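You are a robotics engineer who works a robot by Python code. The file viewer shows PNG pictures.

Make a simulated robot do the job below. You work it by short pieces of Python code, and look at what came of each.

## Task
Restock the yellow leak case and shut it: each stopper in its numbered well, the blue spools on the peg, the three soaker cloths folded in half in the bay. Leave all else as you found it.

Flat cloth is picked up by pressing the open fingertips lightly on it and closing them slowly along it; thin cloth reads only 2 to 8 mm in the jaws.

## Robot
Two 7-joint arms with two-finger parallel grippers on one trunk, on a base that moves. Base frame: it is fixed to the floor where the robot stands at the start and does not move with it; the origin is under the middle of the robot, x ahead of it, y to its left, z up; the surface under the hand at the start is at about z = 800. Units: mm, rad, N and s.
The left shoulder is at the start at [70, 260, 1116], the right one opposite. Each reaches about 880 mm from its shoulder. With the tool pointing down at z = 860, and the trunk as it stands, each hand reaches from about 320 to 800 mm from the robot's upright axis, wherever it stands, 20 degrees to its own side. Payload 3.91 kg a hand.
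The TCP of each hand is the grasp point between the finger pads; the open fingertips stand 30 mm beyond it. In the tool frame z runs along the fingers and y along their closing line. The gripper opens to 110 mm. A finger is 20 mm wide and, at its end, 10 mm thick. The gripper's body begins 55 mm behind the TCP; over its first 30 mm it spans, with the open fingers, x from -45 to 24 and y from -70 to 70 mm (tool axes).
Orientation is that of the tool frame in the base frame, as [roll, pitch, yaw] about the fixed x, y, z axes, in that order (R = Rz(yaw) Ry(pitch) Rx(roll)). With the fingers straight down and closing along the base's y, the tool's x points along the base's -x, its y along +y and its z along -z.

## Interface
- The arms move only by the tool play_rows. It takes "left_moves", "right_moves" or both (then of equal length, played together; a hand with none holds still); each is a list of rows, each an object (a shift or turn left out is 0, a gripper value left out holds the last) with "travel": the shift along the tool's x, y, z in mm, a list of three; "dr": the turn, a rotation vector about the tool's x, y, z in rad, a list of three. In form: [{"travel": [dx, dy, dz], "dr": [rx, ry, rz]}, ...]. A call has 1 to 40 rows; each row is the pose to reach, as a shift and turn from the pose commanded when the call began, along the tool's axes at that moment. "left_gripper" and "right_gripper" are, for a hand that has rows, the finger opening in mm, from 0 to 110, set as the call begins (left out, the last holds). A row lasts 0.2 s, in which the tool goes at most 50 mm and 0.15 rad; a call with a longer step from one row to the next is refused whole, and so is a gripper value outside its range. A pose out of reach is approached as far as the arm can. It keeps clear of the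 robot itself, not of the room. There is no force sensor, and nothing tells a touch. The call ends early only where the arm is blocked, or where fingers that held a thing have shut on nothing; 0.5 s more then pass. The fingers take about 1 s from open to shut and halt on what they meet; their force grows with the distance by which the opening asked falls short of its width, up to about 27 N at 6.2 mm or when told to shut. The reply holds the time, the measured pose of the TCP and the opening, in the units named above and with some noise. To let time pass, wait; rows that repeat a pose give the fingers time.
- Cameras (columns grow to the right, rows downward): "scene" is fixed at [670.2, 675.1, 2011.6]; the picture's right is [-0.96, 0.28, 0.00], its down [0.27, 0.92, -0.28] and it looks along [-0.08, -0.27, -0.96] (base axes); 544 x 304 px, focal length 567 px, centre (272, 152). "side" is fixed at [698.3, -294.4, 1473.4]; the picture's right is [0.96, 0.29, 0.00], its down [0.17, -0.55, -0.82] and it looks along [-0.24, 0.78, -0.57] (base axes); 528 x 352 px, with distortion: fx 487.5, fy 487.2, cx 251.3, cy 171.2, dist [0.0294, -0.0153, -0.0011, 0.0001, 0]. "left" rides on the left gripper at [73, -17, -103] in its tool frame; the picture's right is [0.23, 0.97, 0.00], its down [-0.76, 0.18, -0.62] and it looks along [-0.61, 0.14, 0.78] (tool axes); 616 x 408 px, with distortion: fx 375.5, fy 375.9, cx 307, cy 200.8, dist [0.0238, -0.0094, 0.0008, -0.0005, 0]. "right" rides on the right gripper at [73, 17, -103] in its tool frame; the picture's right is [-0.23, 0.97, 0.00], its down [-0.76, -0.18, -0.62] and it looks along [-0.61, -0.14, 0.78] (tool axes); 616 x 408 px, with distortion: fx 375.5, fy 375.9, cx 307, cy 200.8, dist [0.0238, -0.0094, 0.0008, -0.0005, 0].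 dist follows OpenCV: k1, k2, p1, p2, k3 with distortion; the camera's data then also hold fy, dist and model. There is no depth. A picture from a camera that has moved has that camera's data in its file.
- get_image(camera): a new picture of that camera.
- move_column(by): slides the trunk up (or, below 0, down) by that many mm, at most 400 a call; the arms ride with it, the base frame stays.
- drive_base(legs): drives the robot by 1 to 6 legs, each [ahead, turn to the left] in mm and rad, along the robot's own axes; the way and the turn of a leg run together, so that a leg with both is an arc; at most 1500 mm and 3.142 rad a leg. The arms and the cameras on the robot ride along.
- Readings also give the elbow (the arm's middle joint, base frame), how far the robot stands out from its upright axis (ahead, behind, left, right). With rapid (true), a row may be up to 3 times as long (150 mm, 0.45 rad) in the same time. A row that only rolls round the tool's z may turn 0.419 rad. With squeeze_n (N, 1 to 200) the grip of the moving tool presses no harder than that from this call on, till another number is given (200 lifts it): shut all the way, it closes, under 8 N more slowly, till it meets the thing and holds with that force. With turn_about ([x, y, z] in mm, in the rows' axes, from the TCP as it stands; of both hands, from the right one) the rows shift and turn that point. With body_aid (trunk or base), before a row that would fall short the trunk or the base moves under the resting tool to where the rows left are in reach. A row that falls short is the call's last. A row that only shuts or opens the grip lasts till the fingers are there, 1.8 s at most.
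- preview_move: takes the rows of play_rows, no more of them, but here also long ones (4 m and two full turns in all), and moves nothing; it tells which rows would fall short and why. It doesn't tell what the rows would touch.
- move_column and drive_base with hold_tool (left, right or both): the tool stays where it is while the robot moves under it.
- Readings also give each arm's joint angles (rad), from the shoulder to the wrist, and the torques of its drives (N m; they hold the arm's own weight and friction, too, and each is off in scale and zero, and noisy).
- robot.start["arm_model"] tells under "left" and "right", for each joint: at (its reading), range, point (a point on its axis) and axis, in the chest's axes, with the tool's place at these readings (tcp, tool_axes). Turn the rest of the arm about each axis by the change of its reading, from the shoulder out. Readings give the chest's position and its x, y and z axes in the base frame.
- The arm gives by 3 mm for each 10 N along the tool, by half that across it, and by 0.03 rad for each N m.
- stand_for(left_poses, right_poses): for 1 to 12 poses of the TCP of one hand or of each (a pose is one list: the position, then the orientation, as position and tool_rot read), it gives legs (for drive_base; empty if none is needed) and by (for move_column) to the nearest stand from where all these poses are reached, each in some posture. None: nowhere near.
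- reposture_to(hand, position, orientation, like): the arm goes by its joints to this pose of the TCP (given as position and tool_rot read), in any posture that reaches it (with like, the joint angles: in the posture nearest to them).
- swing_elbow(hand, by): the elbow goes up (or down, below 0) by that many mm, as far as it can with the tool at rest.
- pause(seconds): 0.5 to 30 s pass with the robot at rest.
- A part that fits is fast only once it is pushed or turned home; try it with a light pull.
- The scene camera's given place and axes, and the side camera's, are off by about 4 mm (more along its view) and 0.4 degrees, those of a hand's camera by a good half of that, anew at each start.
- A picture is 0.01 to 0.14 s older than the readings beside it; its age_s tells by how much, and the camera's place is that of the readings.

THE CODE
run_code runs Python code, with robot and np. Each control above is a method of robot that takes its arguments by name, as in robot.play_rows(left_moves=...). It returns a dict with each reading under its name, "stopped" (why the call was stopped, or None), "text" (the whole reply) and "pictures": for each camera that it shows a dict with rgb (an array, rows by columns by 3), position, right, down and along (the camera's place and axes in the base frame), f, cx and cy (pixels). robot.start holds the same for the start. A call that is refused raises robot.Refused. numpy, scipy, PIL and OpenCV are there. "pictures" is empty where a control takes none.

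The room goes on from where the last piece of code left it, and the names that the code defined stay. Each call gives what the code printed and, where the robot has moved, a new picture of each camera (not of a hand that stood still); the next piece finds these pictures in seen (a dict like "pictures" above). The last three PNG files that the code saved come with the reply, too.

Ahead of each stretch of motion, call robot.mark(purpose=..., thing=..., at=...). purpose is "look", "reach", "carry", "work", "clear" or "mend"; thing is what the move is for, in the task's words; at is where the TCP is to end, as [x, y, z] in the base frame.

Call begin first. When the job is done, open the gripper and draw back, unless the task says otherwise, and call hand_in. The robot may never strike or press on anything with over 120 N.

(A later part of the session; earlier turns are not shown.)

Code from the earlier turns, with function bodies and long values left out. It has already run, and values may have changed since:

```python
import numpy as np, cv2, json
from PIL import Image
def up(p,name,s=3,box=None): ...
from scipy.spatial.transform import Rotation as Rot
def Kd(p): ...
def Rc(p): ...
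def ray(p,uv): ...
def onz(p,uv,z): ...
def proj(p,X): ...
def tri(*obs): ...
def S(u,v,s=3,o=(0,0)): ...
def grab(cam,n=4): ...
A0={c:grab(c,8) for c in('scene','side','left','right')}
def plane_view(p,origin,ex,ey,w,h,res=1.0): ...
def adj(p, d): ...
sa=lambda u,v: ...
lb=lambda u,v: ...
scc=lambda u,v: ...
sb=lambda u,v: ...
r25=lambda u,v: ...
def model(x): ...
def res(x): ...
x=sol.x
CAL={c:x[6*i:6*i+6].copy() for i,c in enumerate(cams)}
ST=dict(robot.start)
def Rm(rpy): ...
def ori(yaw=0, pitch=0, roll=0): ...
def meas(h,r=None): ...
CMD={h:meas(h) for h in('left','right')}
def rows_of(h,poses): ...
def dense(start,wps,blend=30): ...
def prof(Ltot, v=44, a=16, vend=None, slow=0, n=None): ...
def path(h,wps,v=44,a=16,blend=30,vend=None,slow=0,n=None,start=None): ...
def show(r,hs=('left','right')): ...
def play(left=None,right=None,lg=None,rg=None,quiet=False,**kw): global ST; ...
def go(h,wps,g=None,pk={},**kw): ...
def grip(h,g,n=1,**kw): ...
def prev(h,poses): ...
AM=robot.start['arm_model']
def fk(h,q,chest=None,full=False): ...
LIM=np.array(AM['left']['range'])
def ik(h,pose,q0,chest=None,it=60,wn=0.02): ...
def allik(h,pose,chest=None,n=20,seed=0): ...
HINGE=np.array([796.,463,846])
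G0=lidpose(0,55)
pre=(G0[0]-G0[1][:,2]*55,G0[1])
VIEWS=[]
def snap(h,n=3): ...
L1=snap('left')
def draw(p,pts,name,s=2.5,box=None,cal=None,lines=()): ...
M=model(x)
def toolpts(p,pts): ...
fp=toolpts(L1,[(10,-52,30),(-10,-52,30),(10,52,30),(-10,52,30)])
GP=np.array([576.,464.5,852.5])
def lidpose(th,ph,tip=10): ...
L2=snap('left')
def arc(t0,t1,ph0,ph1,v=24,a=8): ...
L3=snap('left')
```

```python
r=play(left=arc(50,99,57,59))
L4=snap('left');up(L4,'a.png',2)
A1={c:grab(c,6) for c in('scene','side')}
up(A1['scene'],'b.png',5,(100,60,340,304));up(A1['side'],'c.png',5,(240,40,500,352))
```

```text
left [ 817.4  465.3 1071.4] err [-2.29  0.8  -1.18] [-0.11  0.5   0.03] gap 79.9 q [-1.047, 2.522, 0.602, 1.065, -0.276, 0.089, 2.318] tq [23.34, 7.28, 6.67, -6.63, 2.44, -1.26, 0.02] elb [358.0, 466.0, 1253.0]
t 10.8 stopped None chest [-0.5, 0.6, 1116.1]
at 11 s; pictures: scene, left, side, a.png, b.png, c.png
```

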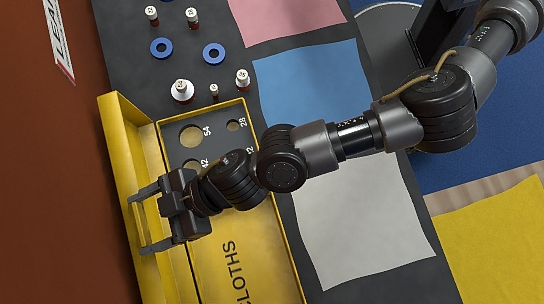

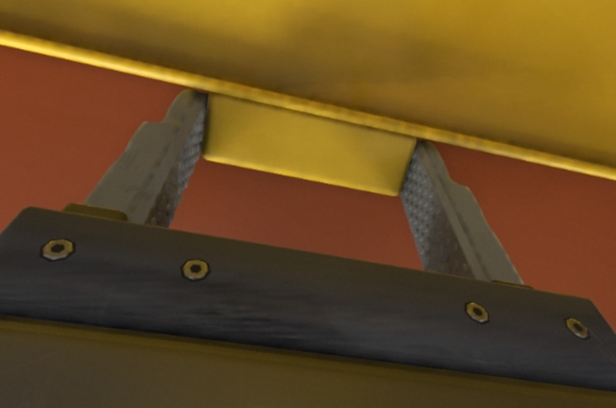

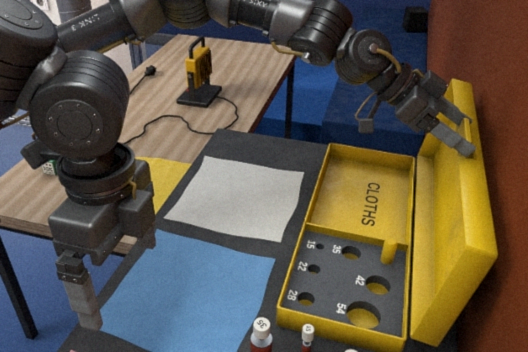

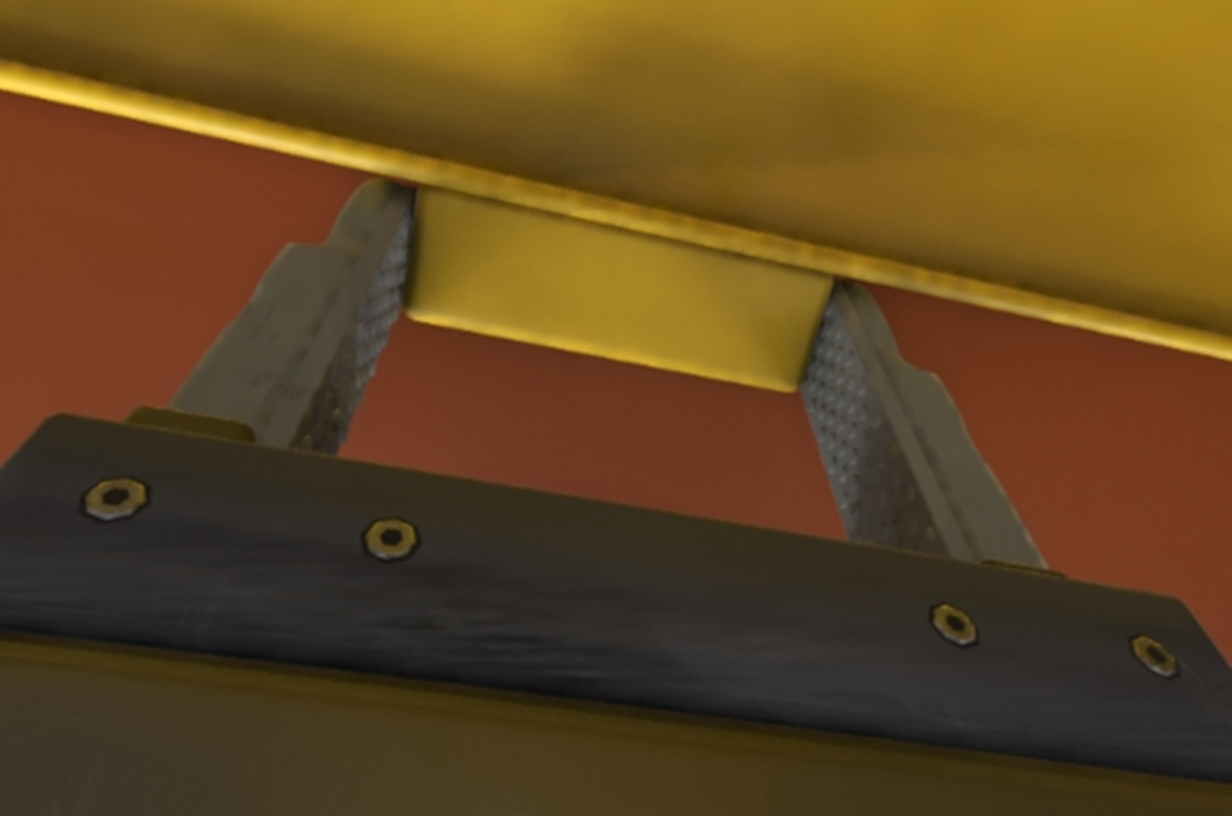

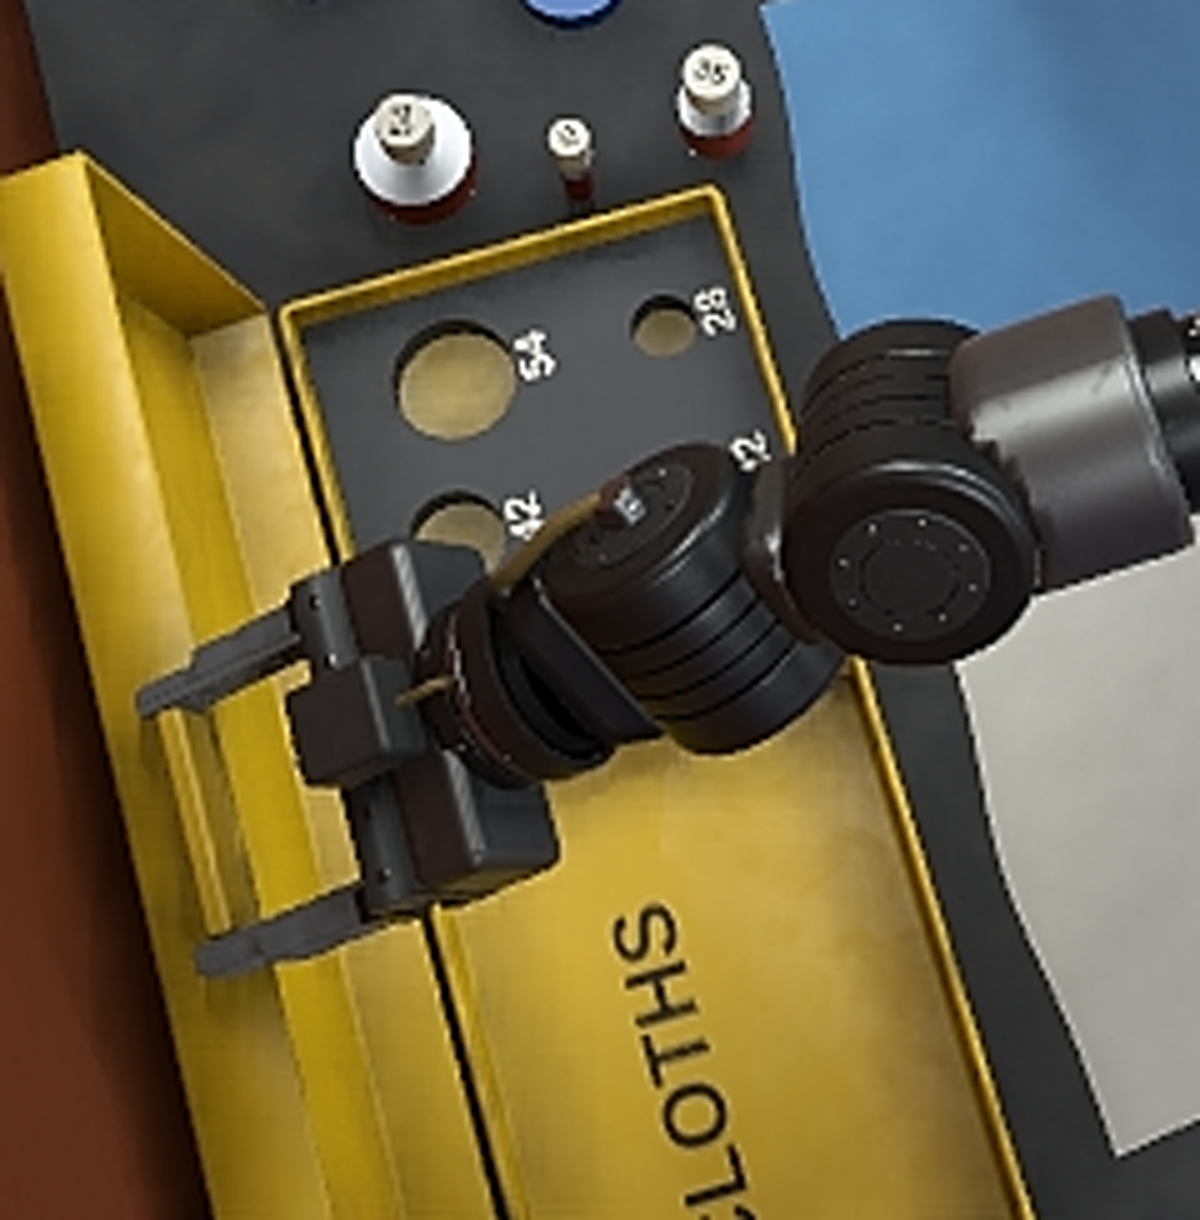

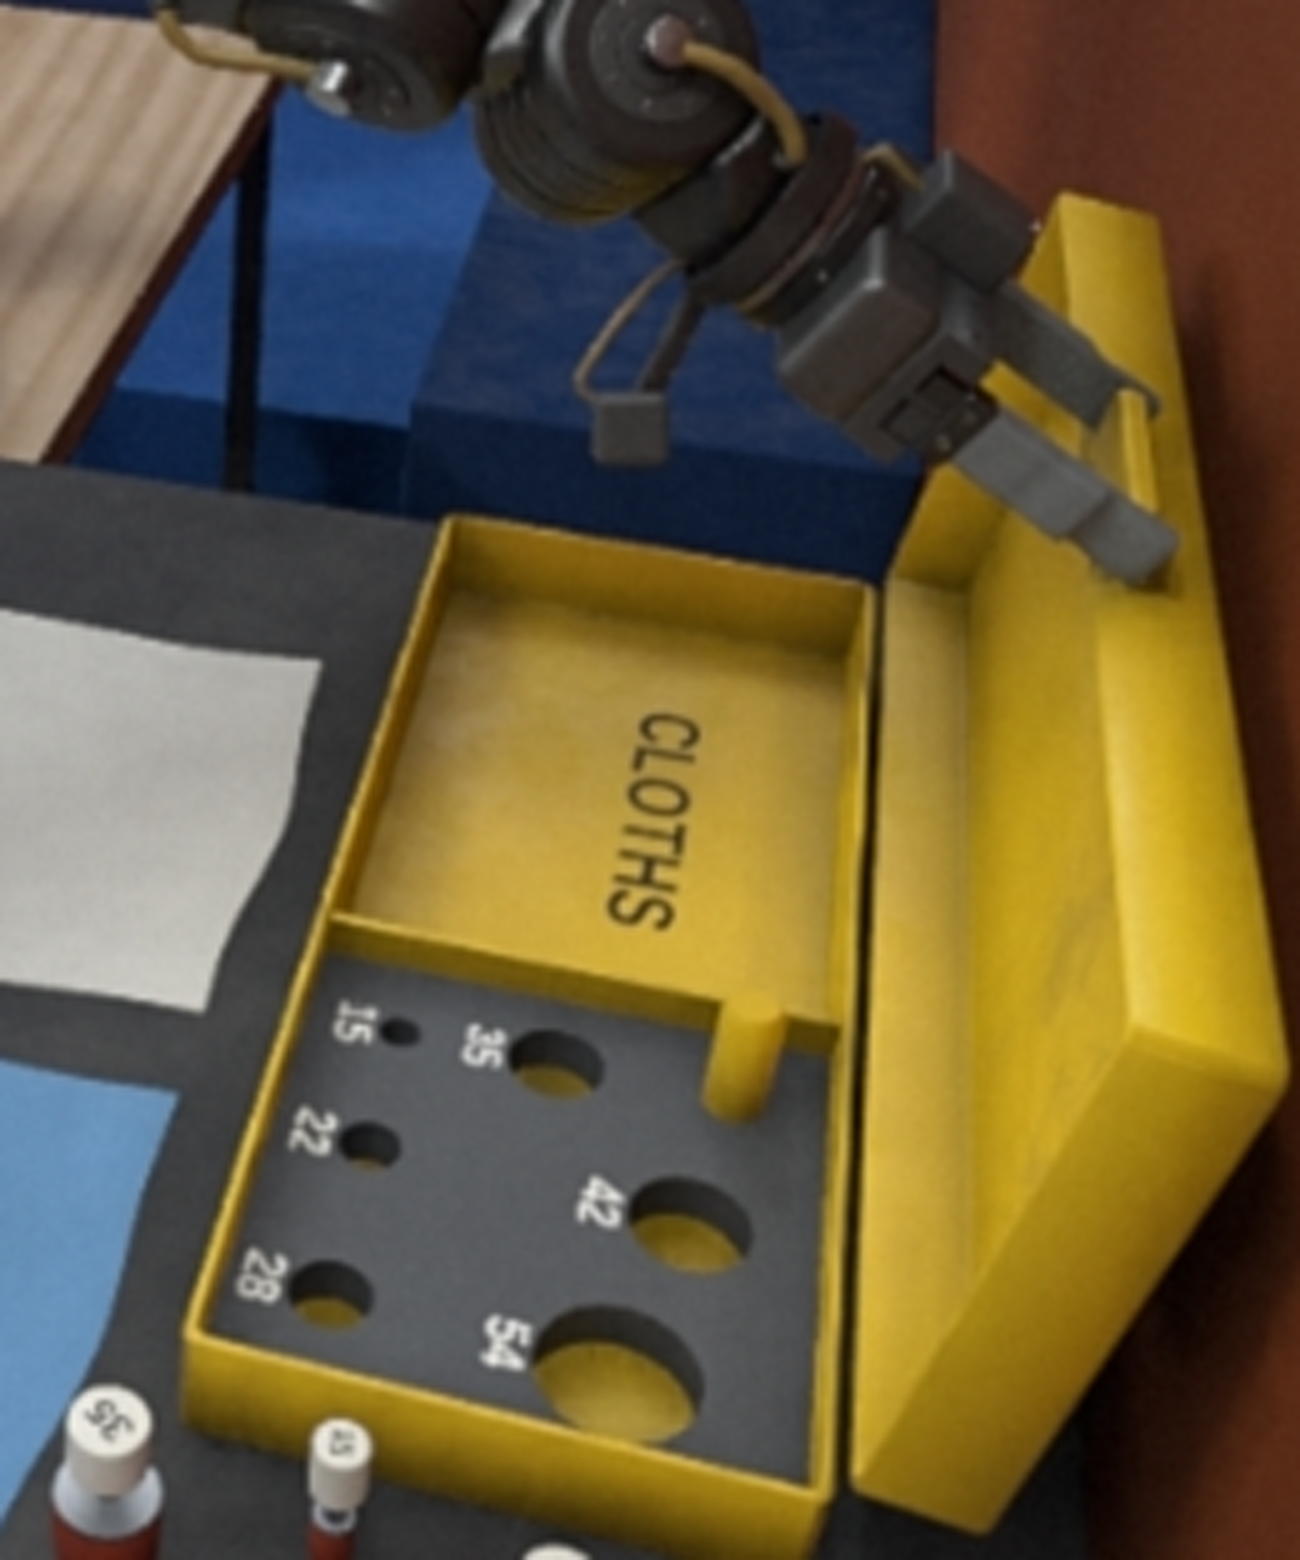

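```python
SC=adj(A1['scene'],CAL['scene']);SD=adj(A1['side'],CAL['side'])
b5=lambda u,v:S(u,v,5,(100,60));c5=lambda u,v:S(u,v,5,(240,40))
def ony(p,uv,y):
    o,v=ray(p,uv); return o+v*(y-o[1])/v[1]
a=ony(SD,c5(1134,1022),206);b=ony(SD,c5(850,1478),206);print(a,b,np.degrees(np.arctan2(a[2]-b[2],b[0]-a[0])), ony(SD,c5(1292,1075),206),ony(SD,c5(987,1537),206))
print(tri((SC,b5(80,150)),(SD,c5(1134,1022))))
print('case corners',onz(SD,c5(185,1330),845.7),onz(SD,c5(835,1500),845.7),onz(SD,c5(447,513),845.7),onz(SD,c5(879,583),845.7))
print(onz(SC,b5(716,183),845.7),onz(SC,b5(277,308),845.7))
print('w54',tri((SC,b5(453,379)),(SD,c5(617,1376))),'w28',tri((SC,b5(663,325)),(SD,c5(331,1294))))
SC0=adj(A0['scene'],CAL['scene']);SD0=adj(A0['side'],CAL['side'])
for z in(650,700,750,800):
    print(z,'edge in scene',onz(SC0,S(1318,570),z),onz(SC0,S(1630,482),z),'in side',onz(SD0,S(5,648),z),onz(SD0,S(405,722),z), 'far',onz(SD0,S(893,143),z),onz(SD0,S(750,388),z))
print('leg',onz(SD0,S(100,1015),0),onz(SD0,S(862,410),0))
up(L4 if 0 else A0['side'],'a.png',5,(0,130,180,352))
```

```text
[ 827.89  206.   1050.18] [795.56 206.   856.43] 99.47365115079806 [ 865.75  206.   1043.03] [836.4  206.   845.06]
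(array([ 826.88,  206.11, 1049.95]), array([1.04, 1.04]))
case corners [592.19 210.04 845.7 ] [793.2  205.44 845.7 ] [591.98 727.76 845.7 ] [794.   724.43 845.7 ]
[593.15 202.2  845.7 ] [792.34 204.11 845.7 ]
w54 (array([727.57, 249.94, 824.54]), array([0.36, 0.36])) w28 (array([632.43, 253.14, 827.83]), array([0.28, 0.28]))
650 edge in scene [185.06 497.73 650.  ] [-91.46 501.78 650.  ] in side [-189.66  444.04  650.  ] [180.01 459.69 650.  ] far [ 287.09 1818.11  650.  ] [ 292.12 1052.98  650.  ]
700 edge in scene [202.86 504.21 700.  ] [-63.51 508.11 700.  ] in side [-135.61  399.14  700.  ] [211.58 413.84 700.  ] far [ 312.15 1689.66  700.  ] [316.88 971.05 700.  ]
750 edge in scene [220.66 510.69 750.  ] [-35.55 514.44 750.  ] in side [-81.57 354.24 750.  ] [243.15 367.98 750.  ] far [ 337.21 1561.22  750.  ] [341.63 889.12 750.  ]
800 edge in scene [238.46 517.17 800.  ] [ -7.6  520.77 800.  ] in side [-27.52 309.33 800.  ] [274.72 322.13 800.  ] far [ 362.27 1432.77  800.  ] [366.38 807.2  800.  ]
leg [-335.43  508.79    0.  ] [ 202.72 2100.67    0.  ]
at 11 s; pictures: a.png
```

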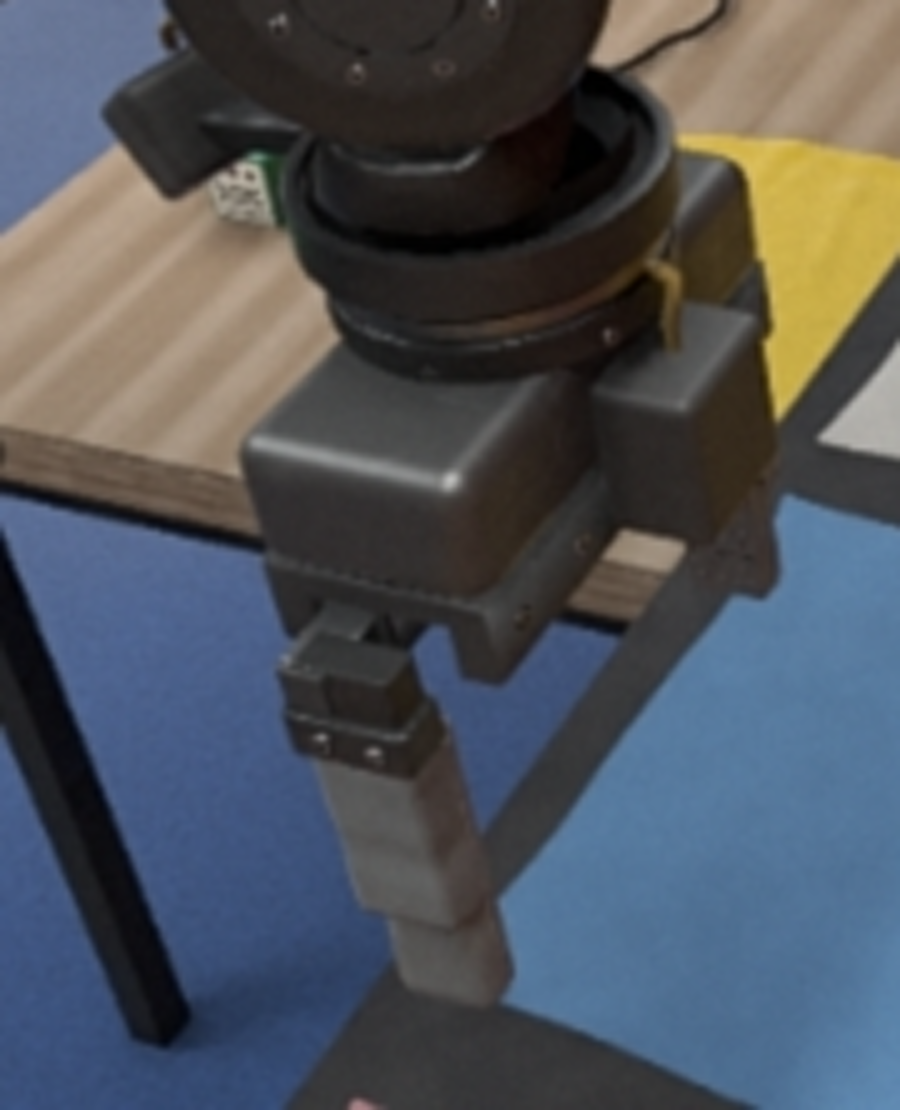

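```python
up(seen['scene'],'a.png',6,(330,0,544,230))
for z in(200,250,300,350):
    pts=np.array([onz(SC0,uv,z) for uv in[(355,16),(385,3),(405,3),(477,70),(470,103),(440,130),(410,137)]])[:,:2]
    print(z,np.linalg.norm(pts,axis=1))
for k,uv in{'15':(400,1033),'22':(369,1145),'28':(331,1294),'35':(556,1064),'42':(690,1224),'54':(617,1376),'pegbase':(733,1098)}.items(): print(k,onz(SD,c5(*uv),825))
print('pegtop',[ony(SD,c5(753,1011),y) for y in(385,390,395,400)])
print('divider',[onz(SD,c5(332,914),z) for z in(835,840,845)],[onz(SD,c5(838,1022),z) for z in(835,840,845)])
im=plane_view(SD,[830,740,825],[0,-1,0],[-1,0,0],560,260,0.4);Image.fromarray(im).save('b.png')
```

```text
200 [255.32 264.44 264.64 269.94 264.52 253.73 247.98]
250 [237.63 236.43 232.92 251.29 258.51 261.93 263.6 ]
300 [222.61 209.7  201.66 235.12 255.28 271.86 279.88]
350 [210.84 184.8  171.13 221.96 254.94 283.34 296.74]
15 [631.96 385.88 825.  ]
22 [631.45 326.   825.  ]
28 [631.85 255.55 825.  ]
35 [690.38 386.53 825.  ]
42 [744.47 321.94 825.  ]
54 [727.2  249.53 825.  ]
pegbase [754.48 387.87 825.  ]
pegtop [array([754.34, 385.  , 871.02]), array([754.74, 390.  , 866.6 ]), array([755.15, 395.  , 862.17]), array([755.55, 400.  , 857.75])]
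divider [array([595.51, 433.79, 835.  ]), array([596.32, 428.08, 840.  ]), array([597.14, 422.36, 845.  ])] [array([788.29, 428.9 , 835.  ]), array([787.59, 423.22, 840.  ]), array([786.89, 417.55, 845.  ])]
at 11 s; pictures: a.png, b.png
```

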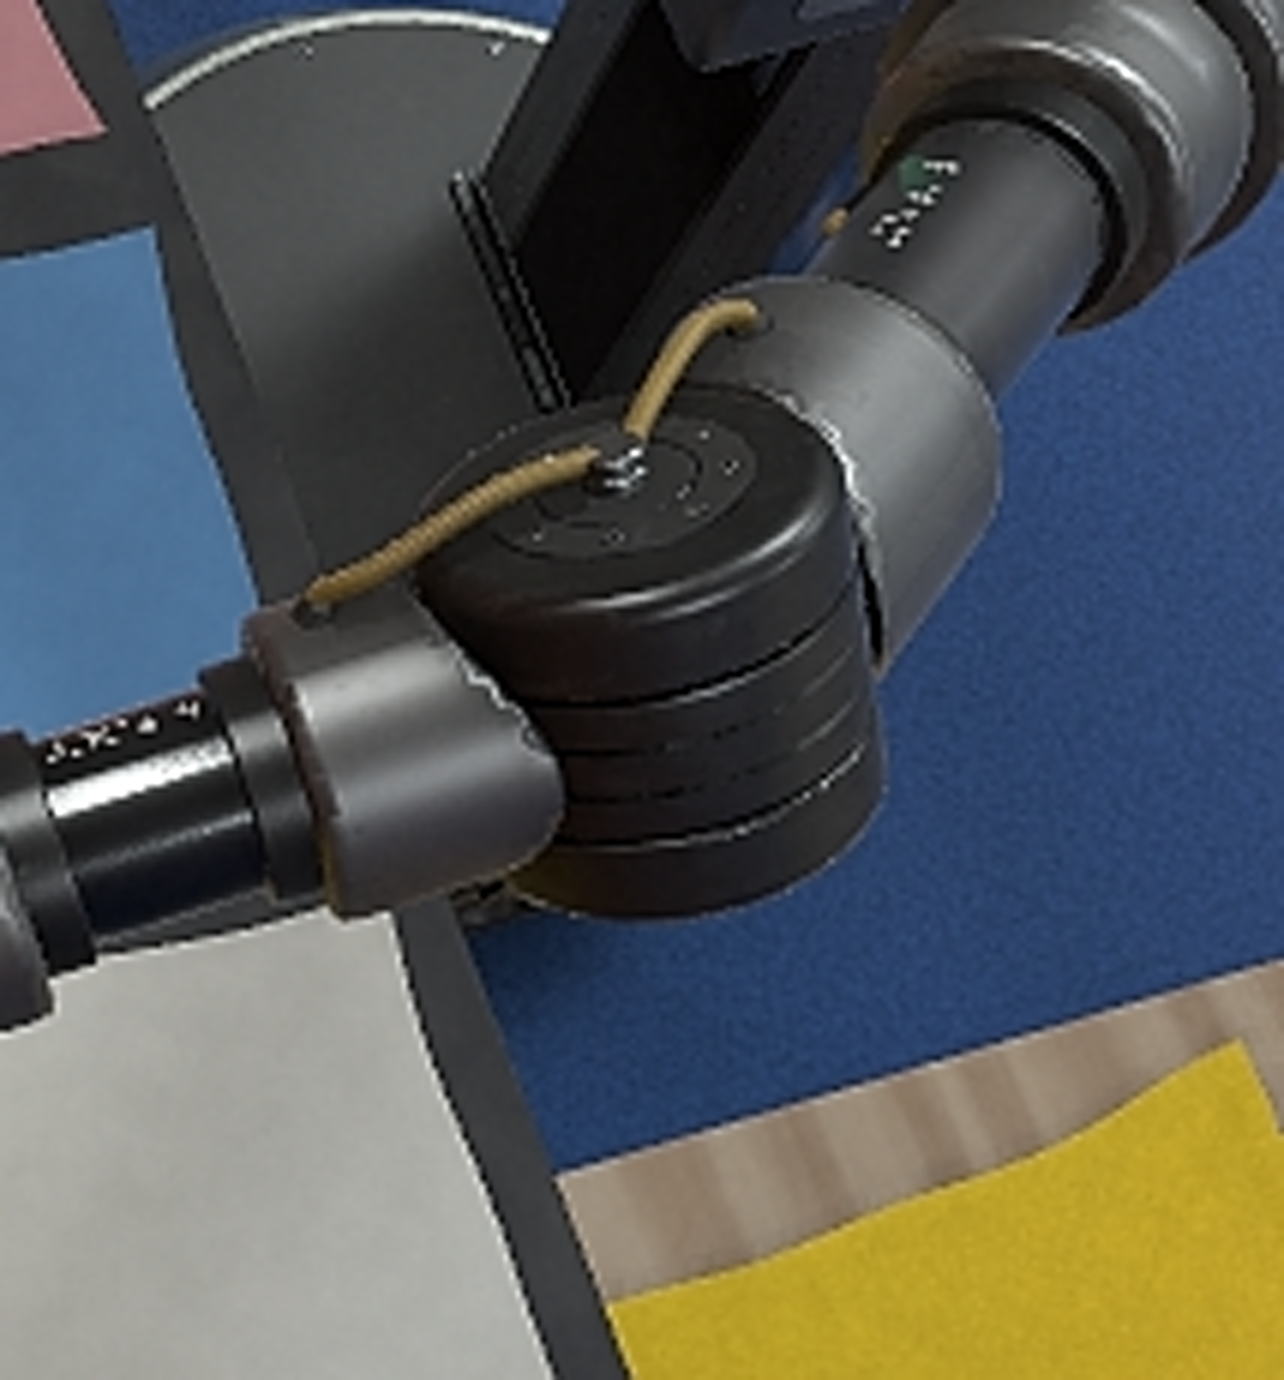

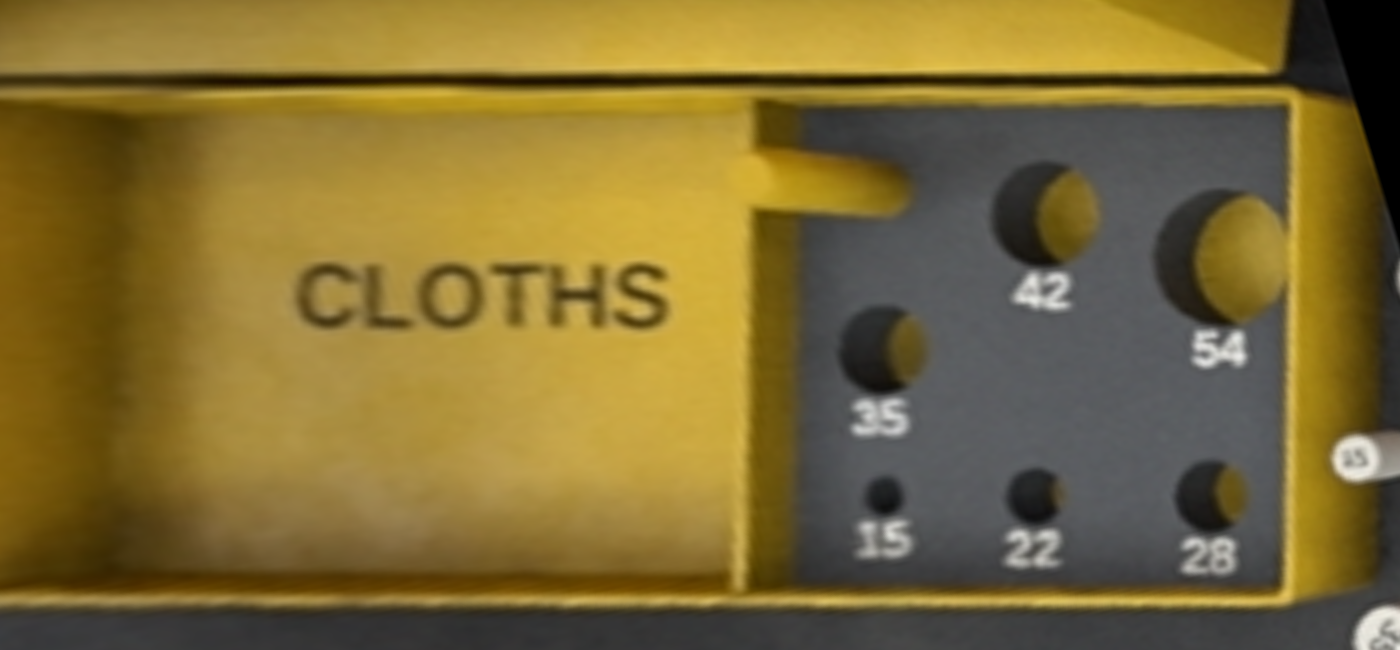

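```python
def chest_at(x,y,hd,z=1116): return (np.array([x,y,z],float),Rot.from_euler('z',hd,degrees=True).as_matrix())
# fast FK
def rod(a,t):
    K=np.array([[0,-a[2],a[1]],[a[2],0,-a[0]],[-a[1],a[0],0]]);return np.eye(3)+np.sin(t)*K+(1-np.cos(t))*K@K
AX={h:np.array(AM[h]['axis'])/np.linalg.norm(AM[h]['axis'],axis=1)[:,None] for h in AM};PT={h:np.array(AM[h]['point']) for h in AM}
def fk(h,q,chest=None,full=False):
    m=AM[h];R=np.eye(3);t=np.zeros(3);pts=[];axs=[]
    for i in range(7):
        a=AX[h][i];p=PT[h][i];pts.append(R@p+t);axs.append(R@a)
        Ri=rod(a,q[i]-m['at'][i]);t=R@(p-Ri@p)+t;R=R@Ri
    if chest is None: chest=(np.array(ST['chest position']),np.array(ST['chest axes']).T)
    c,C=chest
    P=C@(R@np.array(m['tcp'])+t)+c;RR=C@R@np.array(m['tool_axes']).T
    if full: return P,RR,np.array(pts)@C.T+c,np.array(axs)@C.T
    return P,RR
def margin(q): return np.min(np.minimum(q-LIM[:,0],LIM[:,1]-q))
def track(h,poses,q0,chest,names=None,verbose=True):
    q=np.array(q0,float);out=[]
    for i,ps in enumerate(poses):
        q,e,er=ik(h,ps,q,chest,100,.15)
        if verbose: print('  ',names[i] if names else i,q,'err %.1f %.3f'%(e,er),'margin %.2f'%margin(q),fk(h,q,chest,True)[2][3].round())
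        out.append(q)
    return out
def tip(P,R): return (np.array(P,float)-30*R[:,2],R)
ch=chest_at(-10,270,15)
items={'35':(582,158),'15':(650,169),'54':(718,141),'28':(652,-25),'22':(735,-50),'42':(610,-125),'spB':(741,17),'spC':(715,-110)}
wells={'15':(632,386),'22':(632,325),'28':(632,254),'35':(690,386),'42':(744,322),'54':(727,250)}
for q0 in([1.3,.6,1.2,1.2,.3,-1.2,0],[1.3,.6,-1.2,1.2,.3,-1.2,0],ST['right_joint angles']):
    print('start',q0)
    ps=[tip((*v,848),ori(10,20)) for v in items.values()]+[tip((*v,855),ori(25,20)) for v in wells.values()]+[tip((752,384,830),ori(45,22))]
    track('right',ps,q0,ch,list(items)+['w'+k for k in wells]+['peg'])
```

```text
start [1.3, 0.6, 1.2, 1.2, 0.3, -1.2, 0]
   35 [ 0.53  0.6  -0.    1.2   0.3  -1.2   0.07] err 451.5 0.767 margin 0.81 [ 358. -122.  862.]
   15 [ 0.63  0.6  -0.3   1.2   0.3  -1.2   0.07] err 368.1 0.733 margin 0.81 [ 381. -108.  876.]
   54 [ 0.17  0.6  -0.3   2.03  0.3  -1.2   0.07] err 141.2 0.768 margin 0.48 [ 259. -141.  808.]
   28 [ 0.16  0.6  -0.3   1.92  0.3  -1.2   0.07] err 107.5 0.698 margin 0.60 [ 256. -142.  808.]
   22 [ 0.77  0.26  0.36  1.49  0.13 -1.97 -0.47] err 0.0 0.000 margin 0.04 [416.   2. 875.]
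   42 [ 0.49  0.21  0.63  1.88  0.13 -1.97 -0.69] err 45.1 0.139 margin 0.04 [339.  -8. 806.]
   spB [ 0.78  0.18  0.28  1.51  0.04 -1.96 -0.28] err 0.0 0.000 margin 0.05 [416.  35. 873.]
   spC [ 0.73  0.31  0.47  1.51  0.16 -1.96 -0.61] err 8.0 0.022 margin 0.05 [407. -22. 869.]
   w15 [ 0.77 -0.23 -0.28  1.51 -0.07 -1.97  0.25] err 0.0 0.000 margin 0.03 [369. 200. 875.]
   w22 [ 0.69 -0.16 -0.19  1.66 -0.07 -1.97  0.14] err 15.7 0.040 margin 0.03 [358. 168. 847.]
   w28 [ 0.6  -0.08 -0.13  1.79  0.05 -1.97 -0.07] err 29.8 0.072 margin 0.03 [347. 130. 823.]
   w35 [ 0.9  -0.21 -0.26  1.27  0.09 -1.84  0.08] err 0.0 0.000 margin 0.17 [399. 199. 910.]
   w42 [ 0.95 -0.14 -0.11  1.17  0.06 -1.78 -0.05] err 0.0 0.000 margin 0.23 [422. 174. 924.]
   w54 [ 0.85 -0.07 -0.03  1.41  0.04 -1.91 -0.15] err 0.0 0.000 margin 0.10 [411. 141. 890.]
   peg [ 1.01 -0.23  0.02  0.93 -0.05 -1.59 -0.32] err 0.0 0.000 margin 0.17 [421. 204. 947.]
start [1.3, 0.6, -1.2, 1.2, 0.3, -1.2, 0]
   35 [ 1.3  0.6 -1.2  1.2  0.3 -1.2  0. ] err 385.4 1.316 margin 0.81 [ 483.  -64. 1039.]
   15 [ 1.3   0.6  -1.2   1.32  0.3  -1.2   0.  ] err 318.8 1.349 margin 0.81 [ 483.  -64. 1039.]
   54 [ 1.3   0.6  -1.2   1.21  0.3  -1.2   0.  ] err 275.9 1.318 margin 0.81 [ 483.  -64. 1039.]
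   28 [ 1.3   0.6  -1.2   1.21  0.3  -1.2   0.  ] err 325.1 1.318 margin 0.81 [ 483.  -64. 1039.]
   22 [ 0.78  0.23  0.44  1.5  -0.06 -1.97 -0.36] err 0.0 0.000 margin 0.04 [418.  13. 876.]
   42 [ 0.47  0.26  0.55  1.86  0.24 -1.97 -0.72] err 46.4 0.140 margin 0.04 [337. -26. 807.]
   spB [ 0.78  0.18  0.28  1.51  0.04 -1.96 -0.28] err 0.0 0.000 margin 0.05 [416.  35. 873.]
   spC [ 0.73  0.31  0.47  1.51  0.16 -1.96 -0.61] err 8.0 0.022 margin 0.05 [407. -22. 869.]
   w15 [ 0.77 -0.23 -0.28  1.51 -0.07 -1.97  0.25] err 0.0 0.000 margin 0.03 [369. 200. 875.]
   w22 [ 0.68 -0.16 -0.19  1.66 -0.07 -1.97  0.14] err 15.7 0.040 margin 0.03 [358. 169. 847.]
   w28 [ 0.6  -0.08 -0.13  1.79  0.05 -1.97 -0.07] err 29.7 0.072 margin 0.03 [347. 130. 823.]
   w35 [ 0.9  -0.21 -0.26  1.27  0.09 -1.84  0.08] err 0.0 0.000 margin 0.17 [399. 199. 910.]
   w42 [ 0.95 -0.14 -0.11  1.17  0.05 -1.78 -0.05] err 0.0 0.000 margin 0.23 [422. 174. 924.]
   w54 [ 0.85 -0.07 -0.03  1.41  0.04 -1.91 -0.15] err 0.0 0.000 margin 0.10 [411. 141. 890.]
   peg [ 1.01 -0.23  0.02  0.93 -0.05 -1.59 -0.32] err 0.0 0.000 margin 0.17 [421. 204. 947.]
start [2.594, -0.159, -2.285, 1.674, -0.529, 0.916, -2.747]
   35 [ 2.19  0.3  -2.37  2.19 -0.98 -0.18 -2.84] err 56.1 0.130 margin 0.17 [ 451.   30. 1310.]
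   15 [ 2.19  0.3  -2.37  2.07 -0.98 -0.16 -2.84] err 84.3 0.207 margin 0.17 [ 451.   30. 1310.]
   54 [ 2.19  0.3  -2.37  1.96 -0.98 -0.13 -2.84] err 132.1 0.291 margin 0.17 [ 451.   30. 1310.]
   28 [ 1.99  0.73 -2.27  2.32 -1.38 -0.55 -2.84] err 103.9 0.377 margin 0.08 [ 456. -118. 1219.]
   22 [ 1.97  0.66 -2.31  2.14 -1.38 -0.58 -2.84] err 141.9 0.518 margin 0.08 [ 467.  -94. 1218.]
   42 [ 1.97  0.66 -2.31  2.14 -1.38 -0.41 -2.84] err 143.7 0.490 margin 0.08 [ 467.  -94. 1218.]
   spB [ 1.97  0.66 -2.31  2.18 -1.38 -0.64 -2.84] err 132.8 0.499 margin 0.08 [ 467.  -94. 1218.]
   spC [ 1.97  0.66 -2.31  2.12 -1.38 -0.53 -2.84] err 165.7 0.521 margin 0.08 [ 467.  -94. 1218.]
   w15 [ 1.98  0.36 -2.14  2.2  -1.12 -0.52 -2.84] err 162.3 0.368 margin 0.17 [ 481.   19. 1246.]
   w22 [ 1.98  0.36 -2.14  2.2  -1.12 -0.48 -2.84] err 116.6 0.351 margin 0.17 [ 481.   19. 1246.]
   w28 [ 1.98  0.36 -2.14  2.19 -1.12 -0.43 -2.84] err 87.0 0.334 margin 0.17 [ 481.   19. 1246.]
   w35 [ 1.98  0.36 -2.14  2.12 -1.12 -0.5  -2.84] err 178.7 0.440 margin 0.17 [ 481.   19. 1246.]
   w42 [ 1.98  0.36 -2.14  2.04 -1.12 -0.46 -2.84] err 161.3 0.503 margin 0.17 [ 481.   19. 1246.]
   w54 [ 1.98  0.36 -2.14  2.04 -1.12 -0.42 -2.84] err 132.2 0.478 margin 0.17 [ 481.   19. 1246.]
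   peg [ 1.98  0.36 -2.14  2.21 -1.12 -0.65 -2.84] err 227.7 0.689 margin 0.17 [ 481.   19. 1246.]
at 11 s; pictures: none, as the robot has not moved
```

```python
def rv(R):
    w=np.array([R[2,1]-R[1,2],R[0,2]-R[2,0],R[1,0]-R[0,1]])/2;s=np.linalg.norm(w);c=(np.trace(R)-1)/2
    return w*(np.arctan2(s,c)/s) if s>1e-9 else w
def ik6(h,pose,q0,chest,fix=2,it=40):
    q=np.array(q0,float);act=[i for i in range(7) if i!=fix]
    for k in range(it):
        P,R,pts,axs=fk(h,q,chest,True)
        e=np.r_[(pose[0]-P)/300,rv(pose[1]@R.T)]
        if np.linalg.norm(e)<1e-4: return (q+np.pi)%(2*np.pi)-np.pi,True
        J=np.vstack([np.cross(axs,P-pts).T/300,axs.T])[:,act]
        dq=J.T@np.linalg.solve(J@J.T+1e-4*np.eye(6),e);q[act]+=dq*min(1,.5/np.abs(dq).max())
    return q,False
def family(h,pose,chest,q3s=(-2.4,-2,-1.6,-1.2,-.8,-.4,0,.4,.8,1.2,1.6,2,2.4),n=6,minm=0):
    rs=np.random.RandomState(0);out=[]
    for q3 in q3s:
        got=[]
        for i in range(n):
            q0=np.array([rs.uniform(.3,2.6),rs.uniform(-.3,1.3),q3,rs.uniform(.8,2),rs.uniform(-1,1),rs.uniform(-1.8,1.8),rs.uniform(-3,3)])
            q,ok=ik6(h,pose,q0,chest)
            if ok and margin(q)>minm and not any(np.abs(q-g).max()<.05 for g in got): got.append(q)
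        out+=got
    return out
def pf(name,h,pose,chest,**k):
    print(name)
    for q in family(h,pose,chest,**k): print('    ',q,'m %.2f'%margin(q),fk(h,q,chest,True)[2][3].round())
pf('pick35','right',tip((582,158,848),ori(15,15)),ch)
pf('pick42','right',tip((610,-125,848),ori(0,15)),ch)
pf('w15','right',tip((632,386,853),ori(30,15)),ch)
pf('w42','right',tip((744,322,853),ori(25,15)),ch)
pf('peg','right',tip((752,384,830),ori(45,22)),ch)
pf('blue R +90','right',tip((425,125,800),ori(90,0)),ch)
pf('blue R -90','right',tip((425,125,800),ori(-90,0)),ch)
pf('blue L -90','left',tip((425,330,800),ori(-90,0)),ch)
pf('blue L +90','left',tip((425,330,800),ori(90,0)),ch)
```

```text
pick35
     [ 2.11  0.51 -2.4   2.01 -0.85 -0.05  2.94] m 0.06 [ 461.  -47. 1271.]
     [ 1.89  0.65 -2.    1.98 -1.19 -0.11  2.88] m 0.13 [ 475.  -83. 1204.]
pick42
     [ 2.21  1.19 -2.4   1.81 -1.12 -0.03  2.39] m 0.17 [ 350. -259. 1192.]
     [ 1.94  1.26 -2.    1.79 -1.29 -0.09  2.34] m 0.18 [ 349. -267. 1156.]
     [ 1.65  1.28 -1.6   1.77 -1.42 -0.15  2.31] m 0.05 [ 350. -269. 1126.]
     [-0.66  2.3   0.    1.86 -0.52  0.11  2.58] m 0.27 [ 372. -190. 1295.]
     [2.21 0.26 2.4  1.86 0.53 0.11 2.94] m 0.06 [ 447.    3. 1314.]
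w15
     [ 2.   -0.04 -2.4   1.38 -0.7   0.32  2.81] m 0.17 [ 457.  162. 1251.]
     [ 1.82  0.07 -2.    1.29 -1.09  0.13  2.57] m 0.37 [ 483.  134. 1198.]
     [ 1.63  0.11 -1.6   1.19 -1.39 -0.13  2.39] m 0.07 [ 493.  126. 1139.]
w42
     [ 1.84  0.02 -2.4   0.91 -0.82  0.5   2.49] m 0.17 [ 480.  145. 1195.]
     [ 1.72  0.05 -2.    0.73 -1.16  0.27  2.16] m 0.31 [ 487.  142. 1159.]
     [ 1.62  0.04 -1.6   0.54 -1.35 -0.04  1.9 ] m 0.12 [ 487.  149. 1133.]
     [ 1.55  0.02 -1.2   0.41 -1.42 -0.4   1.7 ] m 0.04 [ 486.  154. 1118.]
     [ 1.48  0.02 -0.8   0.37 -1.44 -0.77  1.55] m 0.03 [ 488.  148. 1102.]
     [ 1.38  0.01 -0.4   0.42 -1.42 -1.16  1.41] m 0.05 [ 487.  143. 1074.]
     [ 1.28 -0.3   0.    0.51  1.37 -1.46 -1.28] m 0.10 [ 440.  236. 1043.]
     [ 1.26 -0.05  0.    0.56 -1.33 -1.55  1.21] m 0.13 [ 477.  150. 1031.]
     [ 1.02 -0.15  0.    1.04 -0.28 -1.81  0.21] m 0.20 [434. 178. 946.]
     [ 1.39 -0.35  0.4   0.41  1.42 -1.1  -1.44] m 0.04 [ 442.  243. 1079.]
     [ 1.48 -0.36  0.8   0.37  1.44 -0.75 -1.57] m 0.03 [ 446.  239. 1103.]
     [ 1.55 -0.36  1.2   0.41  1.42 -0.39 -1.71] m 0.04 [ 449.  235. 1118.]
     [ 1.62 -0.38  1.6   0.53  1.35 -0.05 -1.9 ] m 0.02 [ 446.  238. 1132.]
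     [ 1.72 -0.39  2.    0.71  1.19  0.24 -2.13] m 0.01 [ 441.  243. 1155.]
     [ 1.83 -0.36  2.4   0.88  0.91  0.46 -2.42] m 0.04 [ 438.  239. 1187.]
peg
     [ 1.76 -0.02 -2.4   0.83 -0.63  0.48  2.23] m 0.17 [ 480.  161. 1165.]
     [ 1.65  0.   -2.    0.66 -0.96  0.3   1.86] m 0.40 [ 483.  161. 1133.]
     [ 1.56 -0.03 -1.6   0.45 -1.16  0.04  1.54] m 0.30 [ 479.  174. 1111.]
     [ 1.5  -0.05 -1.2   0.3  -1.22 -0.29  1.27] m 0.24 [ 476.  180. 1102.]
     [ 1.43 -0.03 -0.8   0.33 -1.22 -0.65  1.08] m 0.25 [ 480.  167. 1083.]
     [ 1.31 -0.03 -0.4   0.45 -1.16 -1.03  0.89] m 0.30 [ 478.  157. 1047.]
     [ 1.09 -0.31  0.    0.79  0.74 -1.52 -1.02] m 0.10 [419. 233. 977.]
     [ 1.14 -0.12  0.    0.7  -0.91 -1.44  0.5 ] m 0.28 [456. 171. 987.]
     [ 1.29 -0.39  0.4   0.51  1.12 -1.17 -1.51] m 0.01 [ 426.  256. 1044.]
     [ 1.41 -0.4   0.8   0.38  1.2  -0.83 -1.71] m 0.00 [ 437.  250. 1081.]
     [ 1.5  -0.36  1.2   0.31  1.22 -0.49 -1.87] m 0.04 [ 448.  235. 1102.]
     [ 1.56 -0.34  1.6   0.34  1.21 -0.16 -2.07] m 0.06 [ 454.  226. 1111.]
     [ 1.63 -0.36  2.    0.51  1.12  0.12 -2.34] m 0.04 [ 449.  234. 1125.]
     [ 1.73 -0.35  2.4   0.7   0.9   0.34 -2.65] m 0.05 [ 446.  236. 1151.]
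blue R +90
     [ 2.03  0.53 -2.4   2.36 -0.88 -0.09  1.89] m 0.15 [ 471.  -49. 1247.]
     [ 1.8   0.67 -2.    2.36 -1.24 -0.07  1.9 ] m 0.15 [ 478.  -89. 1174.]
blue R -90
     [ 2.03  0.53 -2.4   2.36 -0.88 -0.09 -1.25] m 0.15 [ 471.  -49. 1247.]
     [ 1.8   0.67 -2.    2.36 -1.24 -0.07 -1.24] m 0.15 [ 478.  -89. 1174.]
blue L -90
     [ 2.11 -0.37 -2.4   1.73 -0.49  0.36  1.82] m 0.03 [ 328.  468. 1273.]
     [ 1.83 -0.19 -2.    1.67 -1.07  0.21  1.6 ] m 0.21 [ 361.  535. 1199.]
blue L +90
     [ 2.11 -0.37 -2.4   1.73 -0.49  0.36 -1.32] m 0.03 [ 328.  468. 1273.]
     [ 1.83 -0.19 -2.    1.67 -1.07  0.21 -1.54] m 0.21 [ 361.  535. 1199.]
at 11 s; pictures: none, as the robot has not moved
```

```python
def best(h,pose,chest,q7c=None):
    # best margin over the elbow-out/up family, q7 left out
    bm=-9;bq=None
    for q3 in(-2.4,-2.2,-2,-1.8,-1.6,-1.3,-1,-.7):
        for q0 in([1.9,.4,q3,1.6,-1,0,2.],[1.6,.6,q3,1.2,-1,-.4,-1.3]):
            q,ok=ik6(h,pose,q0,chest)
            if ok:
                m=np.min(np.minimum(q-LIM[:,0],LIM[:,1]-q)[:6])
                if m>bm:bm,bq=m,q
    return bm,bq
for z in(1116,1200,1270):
  for hd in(30,42):
    ch=chest_at(-10,260,hd,z);print('z',z,'hd',hd)
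    for k,P in [('p35',(582,158,848)),('p35hi',(582,158,930)),('p42',(610,-125,848)),('spC',(715,-110,803)),('w15',(632,386,853)),('w42',(744,322,853)),('peg',(754,386,830))]:
        m,q=best('right',tip(P,ori(-45,0)),ch);print('   ',k,'%.2f'%m,q)
```

```text
z 1116 hd 30
    p35 0.23 [ 2.05  0.91 -2.2   2.01 -1.23  0.16 -2.37]
    p35hi 0.17 [ 2.36  0.83 -2.4   2.02 -1.18  0.37 -2.36]
    p42 -0.17 [ 2.47  1.53 -2.4   1.66 -1.63  0.04  3.  ]
    spC 0.17 [ 2.    1.19 -2.4   1.19 -1.23  0.3   2.86]
    w15 0.34 [ 1.91  0.28 -2.2   1.34 -1.12  0.43 -2.35]
    w42 0.17 [ 1.83  0.26 -2.4   0.84 -1.13  0.68 -2.78]
    peg -9.00 None
z 1116 hd 42
    p35 0.12 [ 2.3   1.25 -2.4   2.18 -1.35  0.11 -2.34]
    p35hi -0.03 [ 2.55  1.21 -2.4   2.18 -1.49  0.31 -2.34]
    p42 -0.05 [ 1.24  1.91 -1.3   1.74 -1.51  0.1   2.94]
    spC 0.46 [-0.51  2.11 -0.7   1.46 -0.31  0.57 -2.95]
    w15 0.29 [ 1.97  0.63 -2.2   1.62 -1.17  0.3  -2.25]
    w42 0.19 [ 1.89  0.7  -2.2   1.18 -1.27  0.38 -2.73]
    peg 0.21 [ 1.78  0.49 -2.2   0.88 -1.26  0.47 -2.79]
z 1200 hd 30
    p35 0.35 [ 1.83  0.9  -2.2   1.94 -1.12  0.   -2.42]
    p35hi 0.24 [ 2.04  0.91 -2.2   2.01 -1.23  0.15 -2.37]
    p42 0.15 [ 2.15  1.51 -2.4   1.64 -1.32  0.01  3.  ]
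    spC 0.37 [ 1.65  1.18 -2.2   1.1  -1.08  0.27  2.86]
    w15 0.37 [ 1.74  0.27 -2.2   1.28 -1.05  0.32 -2.37]
    w42 0.26 [ 1.62  0.25 -2.2   0.65 -1.2   0.51 -2.92]
    peg -9.00 None
z 1200 hd 42
    p35 0.23 [ 1.88  1.27 -2.2   2.1  -1.24 -0.09 -2.41]
    p35hi 0.12 [ 2.3   1.25 -2.4   2.18 -1.35  0.1  -2.34]
    p42 0.53 [ 0.67  1.89 -1.3   1.75 -0.93  0.15  3.03]
    spC 0.32 [ 1.75  1.54 -2.2   1.19 -1.15  0.17  2.77]
    w15 0.37 [ 1.79  0.62 -2.2   1.57 -1.07  0.18 -2.26]
    w42 0.34 [ 1.73  0.69 -2.2   1.15 -1.13  0.32 -2.7 ]
    peg 0.34 [ 1.62  0.47 -2.2   0.81 -1.13  0.44 -2.77]
z 1270 hd 30
    p35 0.37 [ 1.65  0.87 -2.2   1.84 -1.01 -0.09 -2.48]
    p35hi 0.33 [ 1.86  0.9  -2.2   1.95 -1.14  0.02 -2.41]
    p42 0.38 [ 1.52  1.47 -2.    1.57 -1.09 -0.    2.98]
    spC 0.48 [ 1.34  1.11 -2.    0.95 -0.98  0.27  2.82]
    w15 0.37 [ 1.6   0.25 -2.2   1.17 -1.    0.26 -2.42]
    w42 0.17 [ 1.51  0.2  -2.4   0.6  -0.96  0.62 -2.78]
    peg -9.00 None
z 1270 hd 42
    p35 0.37 [ 1.65  1.22 -2.2   1.99 -1.05 -0.19 -2.49]
    p35hi 0.20 [ 1.92  1.28 -2.2   2.12 -1.27 -0.06 -2.4 ]
    p42 0.78 [ 0.42  1.78 -1.3   1.67 -0.69  0.12  3.07]
    spC 0.57 [ 1.25  1.44 -2.    1.11 -0.87  0.27  2.86]
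    w15 0.37 [ 1.64  0.6  -2.2   1.47 -0.99  0.11 -2.31]
    w42 0.37 [ 1.58  0.65 -2.2   1.05 -1.02  0.3  -2.71]
    peg 0.37 [ 1.45  0.4  -2.2   0.62 -1.05  0.46 -2.82]
at 11 s; pictures: none, as the robot has not moved
```

```python
def oriw(yaw,fw=0,lf=0):
    # yaw about the tool, then lean: fingers toward base +x by fw, toward base +y by lf (degrees)
    return Rot.from_euler('y',-fw,degrees=True).as_matrix()@Rot.from_euler('x',lf,degrees=True).as_matrix()@ori(yaw)
for z in(1116,1200,1270):
    print('z',z)
    for k,hd,yl,yr,X,Z,fw in[('pink',-20,45,-160,425,800,0),('pinkhi',-20,45,-160,425,1000,0),('pink',-30,45,-160,425,800,0),('blue',0,330,125,425,800,0),('blue',10,330,125,425,800,0),('white',10,628,422,425,800,0),('white',18,628,422,425,800,0),('bayhi',12,675,470,750,950,40),('baymid',12,675,470,760,900,40),('baylo',12,675,470,660,812,22)]:
        ch=chest_at(-10,260,hd,z)
        m,q=best('left',tip((X,yl,Z),oriw(-90,fw)),ch);m2,q2=best('right',tip((X,yr,Z),oriw(-90,fw)),ch);print('   ',k,hd,'L %.2f'%m,q,'R %.2f'%m2,q2)
```

```text
z 1116
    pink -20 L 0.22 [ 1.8  -0.19 -2.    1.49 -1.12  0.26  2.03] R 0.37 [ 1.87  0.46 -2.2   1.67 -1.05  0.22 -2.31]
    pinkhi -20 L 0.23 [ 2.27 -0.17 -2.    1.49 -1.06  0.73  2.05] R 0.24 [ 2.27  0.42 -2.2   1.64 -1.23  0.61 -2.37]
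    pink -30 L 0.37 [ 1.92 -0.03 -2.2   1.74 -0.89  0.25  2.26] R 0.37 [ 1.84  0.19 -2.2   1.44 -1.03  0.33 -2.4 ]
    blue 0 L 0.37 [ 1.95  0.06 -2.2   1.99 -0.88  0.12  1.85] R 0.37 [ 1.94  0.24 -2.2   2.09 -0.94  0.06 -1.39]
    blue 10 L 0.34 [ 1.83 -0.07 -2.    1.79 -1.08  0.16  1.66] R 0.25 [ 1.8   0.53 -2.    2.26 -1.21 -0.04 -1.28]
    white 10 L 0.37 [ 1.9   0.63 -2.2   1.93 -1.08  0.1   1.06] R 0.14 [ 1.81 -0.27 -2.    1.49 -1.1   0.27 -1.2 ]
    white 18 L 0.37 [ 1.88  0.42 -2.2   1.78 -1.03  0.18  1.  ] R 0.30 [ 1.81 -0.1  -2.    1.66 -1.1   0.2  -1.07]
    bayhi 12 L 0.58 [ 1.76  0.39 -1.8   0.93 -0.89 -0.01  0.38] R 0.06 [ 1.44 -0.34 -0.7   0.49 -0.63 -1.31  3.06]
    baymid 12 L 0.65 [ 1.66  0.36 -1.8   0.86 -0.81 -0.03  0.34] R 0.05 [ 1.3  -0.35 -0.7   0.53 -0.22 -1.3   2.69]
    baylo 12 L 0.53 [ 1.68  0.42 -2.    1.08 -0.93  0.08  0.53] R 0.02 [ 1.33 -0.38 -0.7   0.36 -1.02 -1.2  -2.84]
z 1200
    pink -20 L 0.21 [ 1.57 -0.2  -2.    1.36 -1.15  0.09  1.92] R 0.37 [ 1.68  0.44 -2.2   1.57 -0.99  0.1  -2.36]
    pinkhi -20 L 0.23 [ 2.09 -0.17 -2.    1.54 -1.06  0.52  2.09] R 0.33 [ 2.11  0.45 -2.2   1.7  -1.14  0.43 -2.3 ]
    pink -30 L 0.36 [ 1.7  -0.04 -2.2   1.62 -0.93  0.1   2.17] R 0.37 [ 1.66  0.17 -2.2   1.33 -0.99  0.22 -2.46]
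    blue 0 L 0.37 [ 1.71  0.06 -2.2   1.88 -0.94 -0.04  1.76] R 0.37 [ 1.7   0.24 -2.2   1.97 -0.97 -0.1  -1.48]
    blue 10 L 0.33 [ 1.59 -0.07 -2.    1.67 -1.14 -0.02  1.55] R 0.37 [ 1.68  0.46 -2.2   2.14 -1.02 -0.21 -1.38]
    white 10 L 0.37 [ 1.7   0.61 -2.2   1.83 -1.01 -0.03  0.99] R 0.13 [ 1.58 -0.27 -2.    1.36 -1.15  0.09 -1.32]
    white 18 L 0.37 [ 1.69  0.4  -2.2   1.68 -0.98  0.05  0.94] R 0.30 [ 1.59 -0.1  -2.    1.54 -1.14  0.03 -1.18]
    bayhi 12 L 0.70 [ 1.61  0.4  -1.8   0.93 -0.77 -0.08  0.35] R 0.03 [ 1.18 -0.37 -0.7   0.61  0.14 -1.3   2.37]
    baymid 12 L 0.75 [ 1.52  0.34 -1.8   0.8  -0.69 -0.06  0.29] R -0.03 [ 1.24 -0.44 -0.7   0.28  0.07 -1.06  2.48]
    baylo 12 L 0.57 [ 1.52  0.38 -2.    0.97 -0.82  0.04  0.47] R 0.04 [ 1.11 -0.36 -0.7   0.46 -0.59 -1.24  3.06]
z 1270
    pink -20 L 0.19 [ 1.4  -0.21 -2.    1.19 -1.15 -0.02  1.78] R 0.40 [ 1.44  0.45 -2.    1.4  -1.07 -0.04 -2.52]
    pinkhi -20 L 0.22 [ 1.91 -0.18 -2.    1.53 -1.09  0.36  2.07] R 0.37 [ 1.97  0.46 -2.2   1.7  -1.09  0.3  -2.29]
    pink -30 L 0.36 [ 1.52 -0.05 -2.2   1.48 -0.94  0.01  2.06] R 0.37 [ 1.42  0.17 -2.    1.13 -1.1   0.05 -2.66]
    blue 0 L 0.37 [ 1.52  0.06 -2.2   1.74 -0.95 -0.14  1.64] R 0.37 [ 1.52  0.24 -2.2   1.83 -0.96 -0.2  -1.6 ]
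    blue 10 L 0.32 [ 1.41 -0.07 -2.    1.51 -1.15 -0.14  1.42] R 0.37 [ 1.5   0.45 -2.2   1.99 -0.98 -0.31 -1.5 ]
    white 10 L 0.40 [ 1.43  0.63 -2.    1.67 -1.07 -0.16  0.85] R 0.15 [ 1.28 -0.26 -1.8   1.13 -1.31 -0.19 -1.58]
    white 18 L 0.39 [ 1.43  0.43 -2.    1.51 -1.08 -0.1   0.77] R 0.29 [ 1.41 -0.11 -2.    1.38 -1.14 -0.09 -1.31]
    bayhi 12 L 0.77 [ 1.49  0.38 -1.8   0.86 -0.65 -0.1   0.3 ] R -0.03 [ 1.15 -0.43 -0.7   0.37  0.18 -1.08  2.37]
    baymid 12 L 0.60 [ 1.39  0.28 -1.8   0.64 -0.58 -0.03  0.22] R -9.00 None
    baylo 12 L 0.65 [ 1.32  0.33 -1.8   0.75 -0.82 -0.03  0.25] R -9.00 None
at 11 s; pictures: none, as the robot has not moved
```

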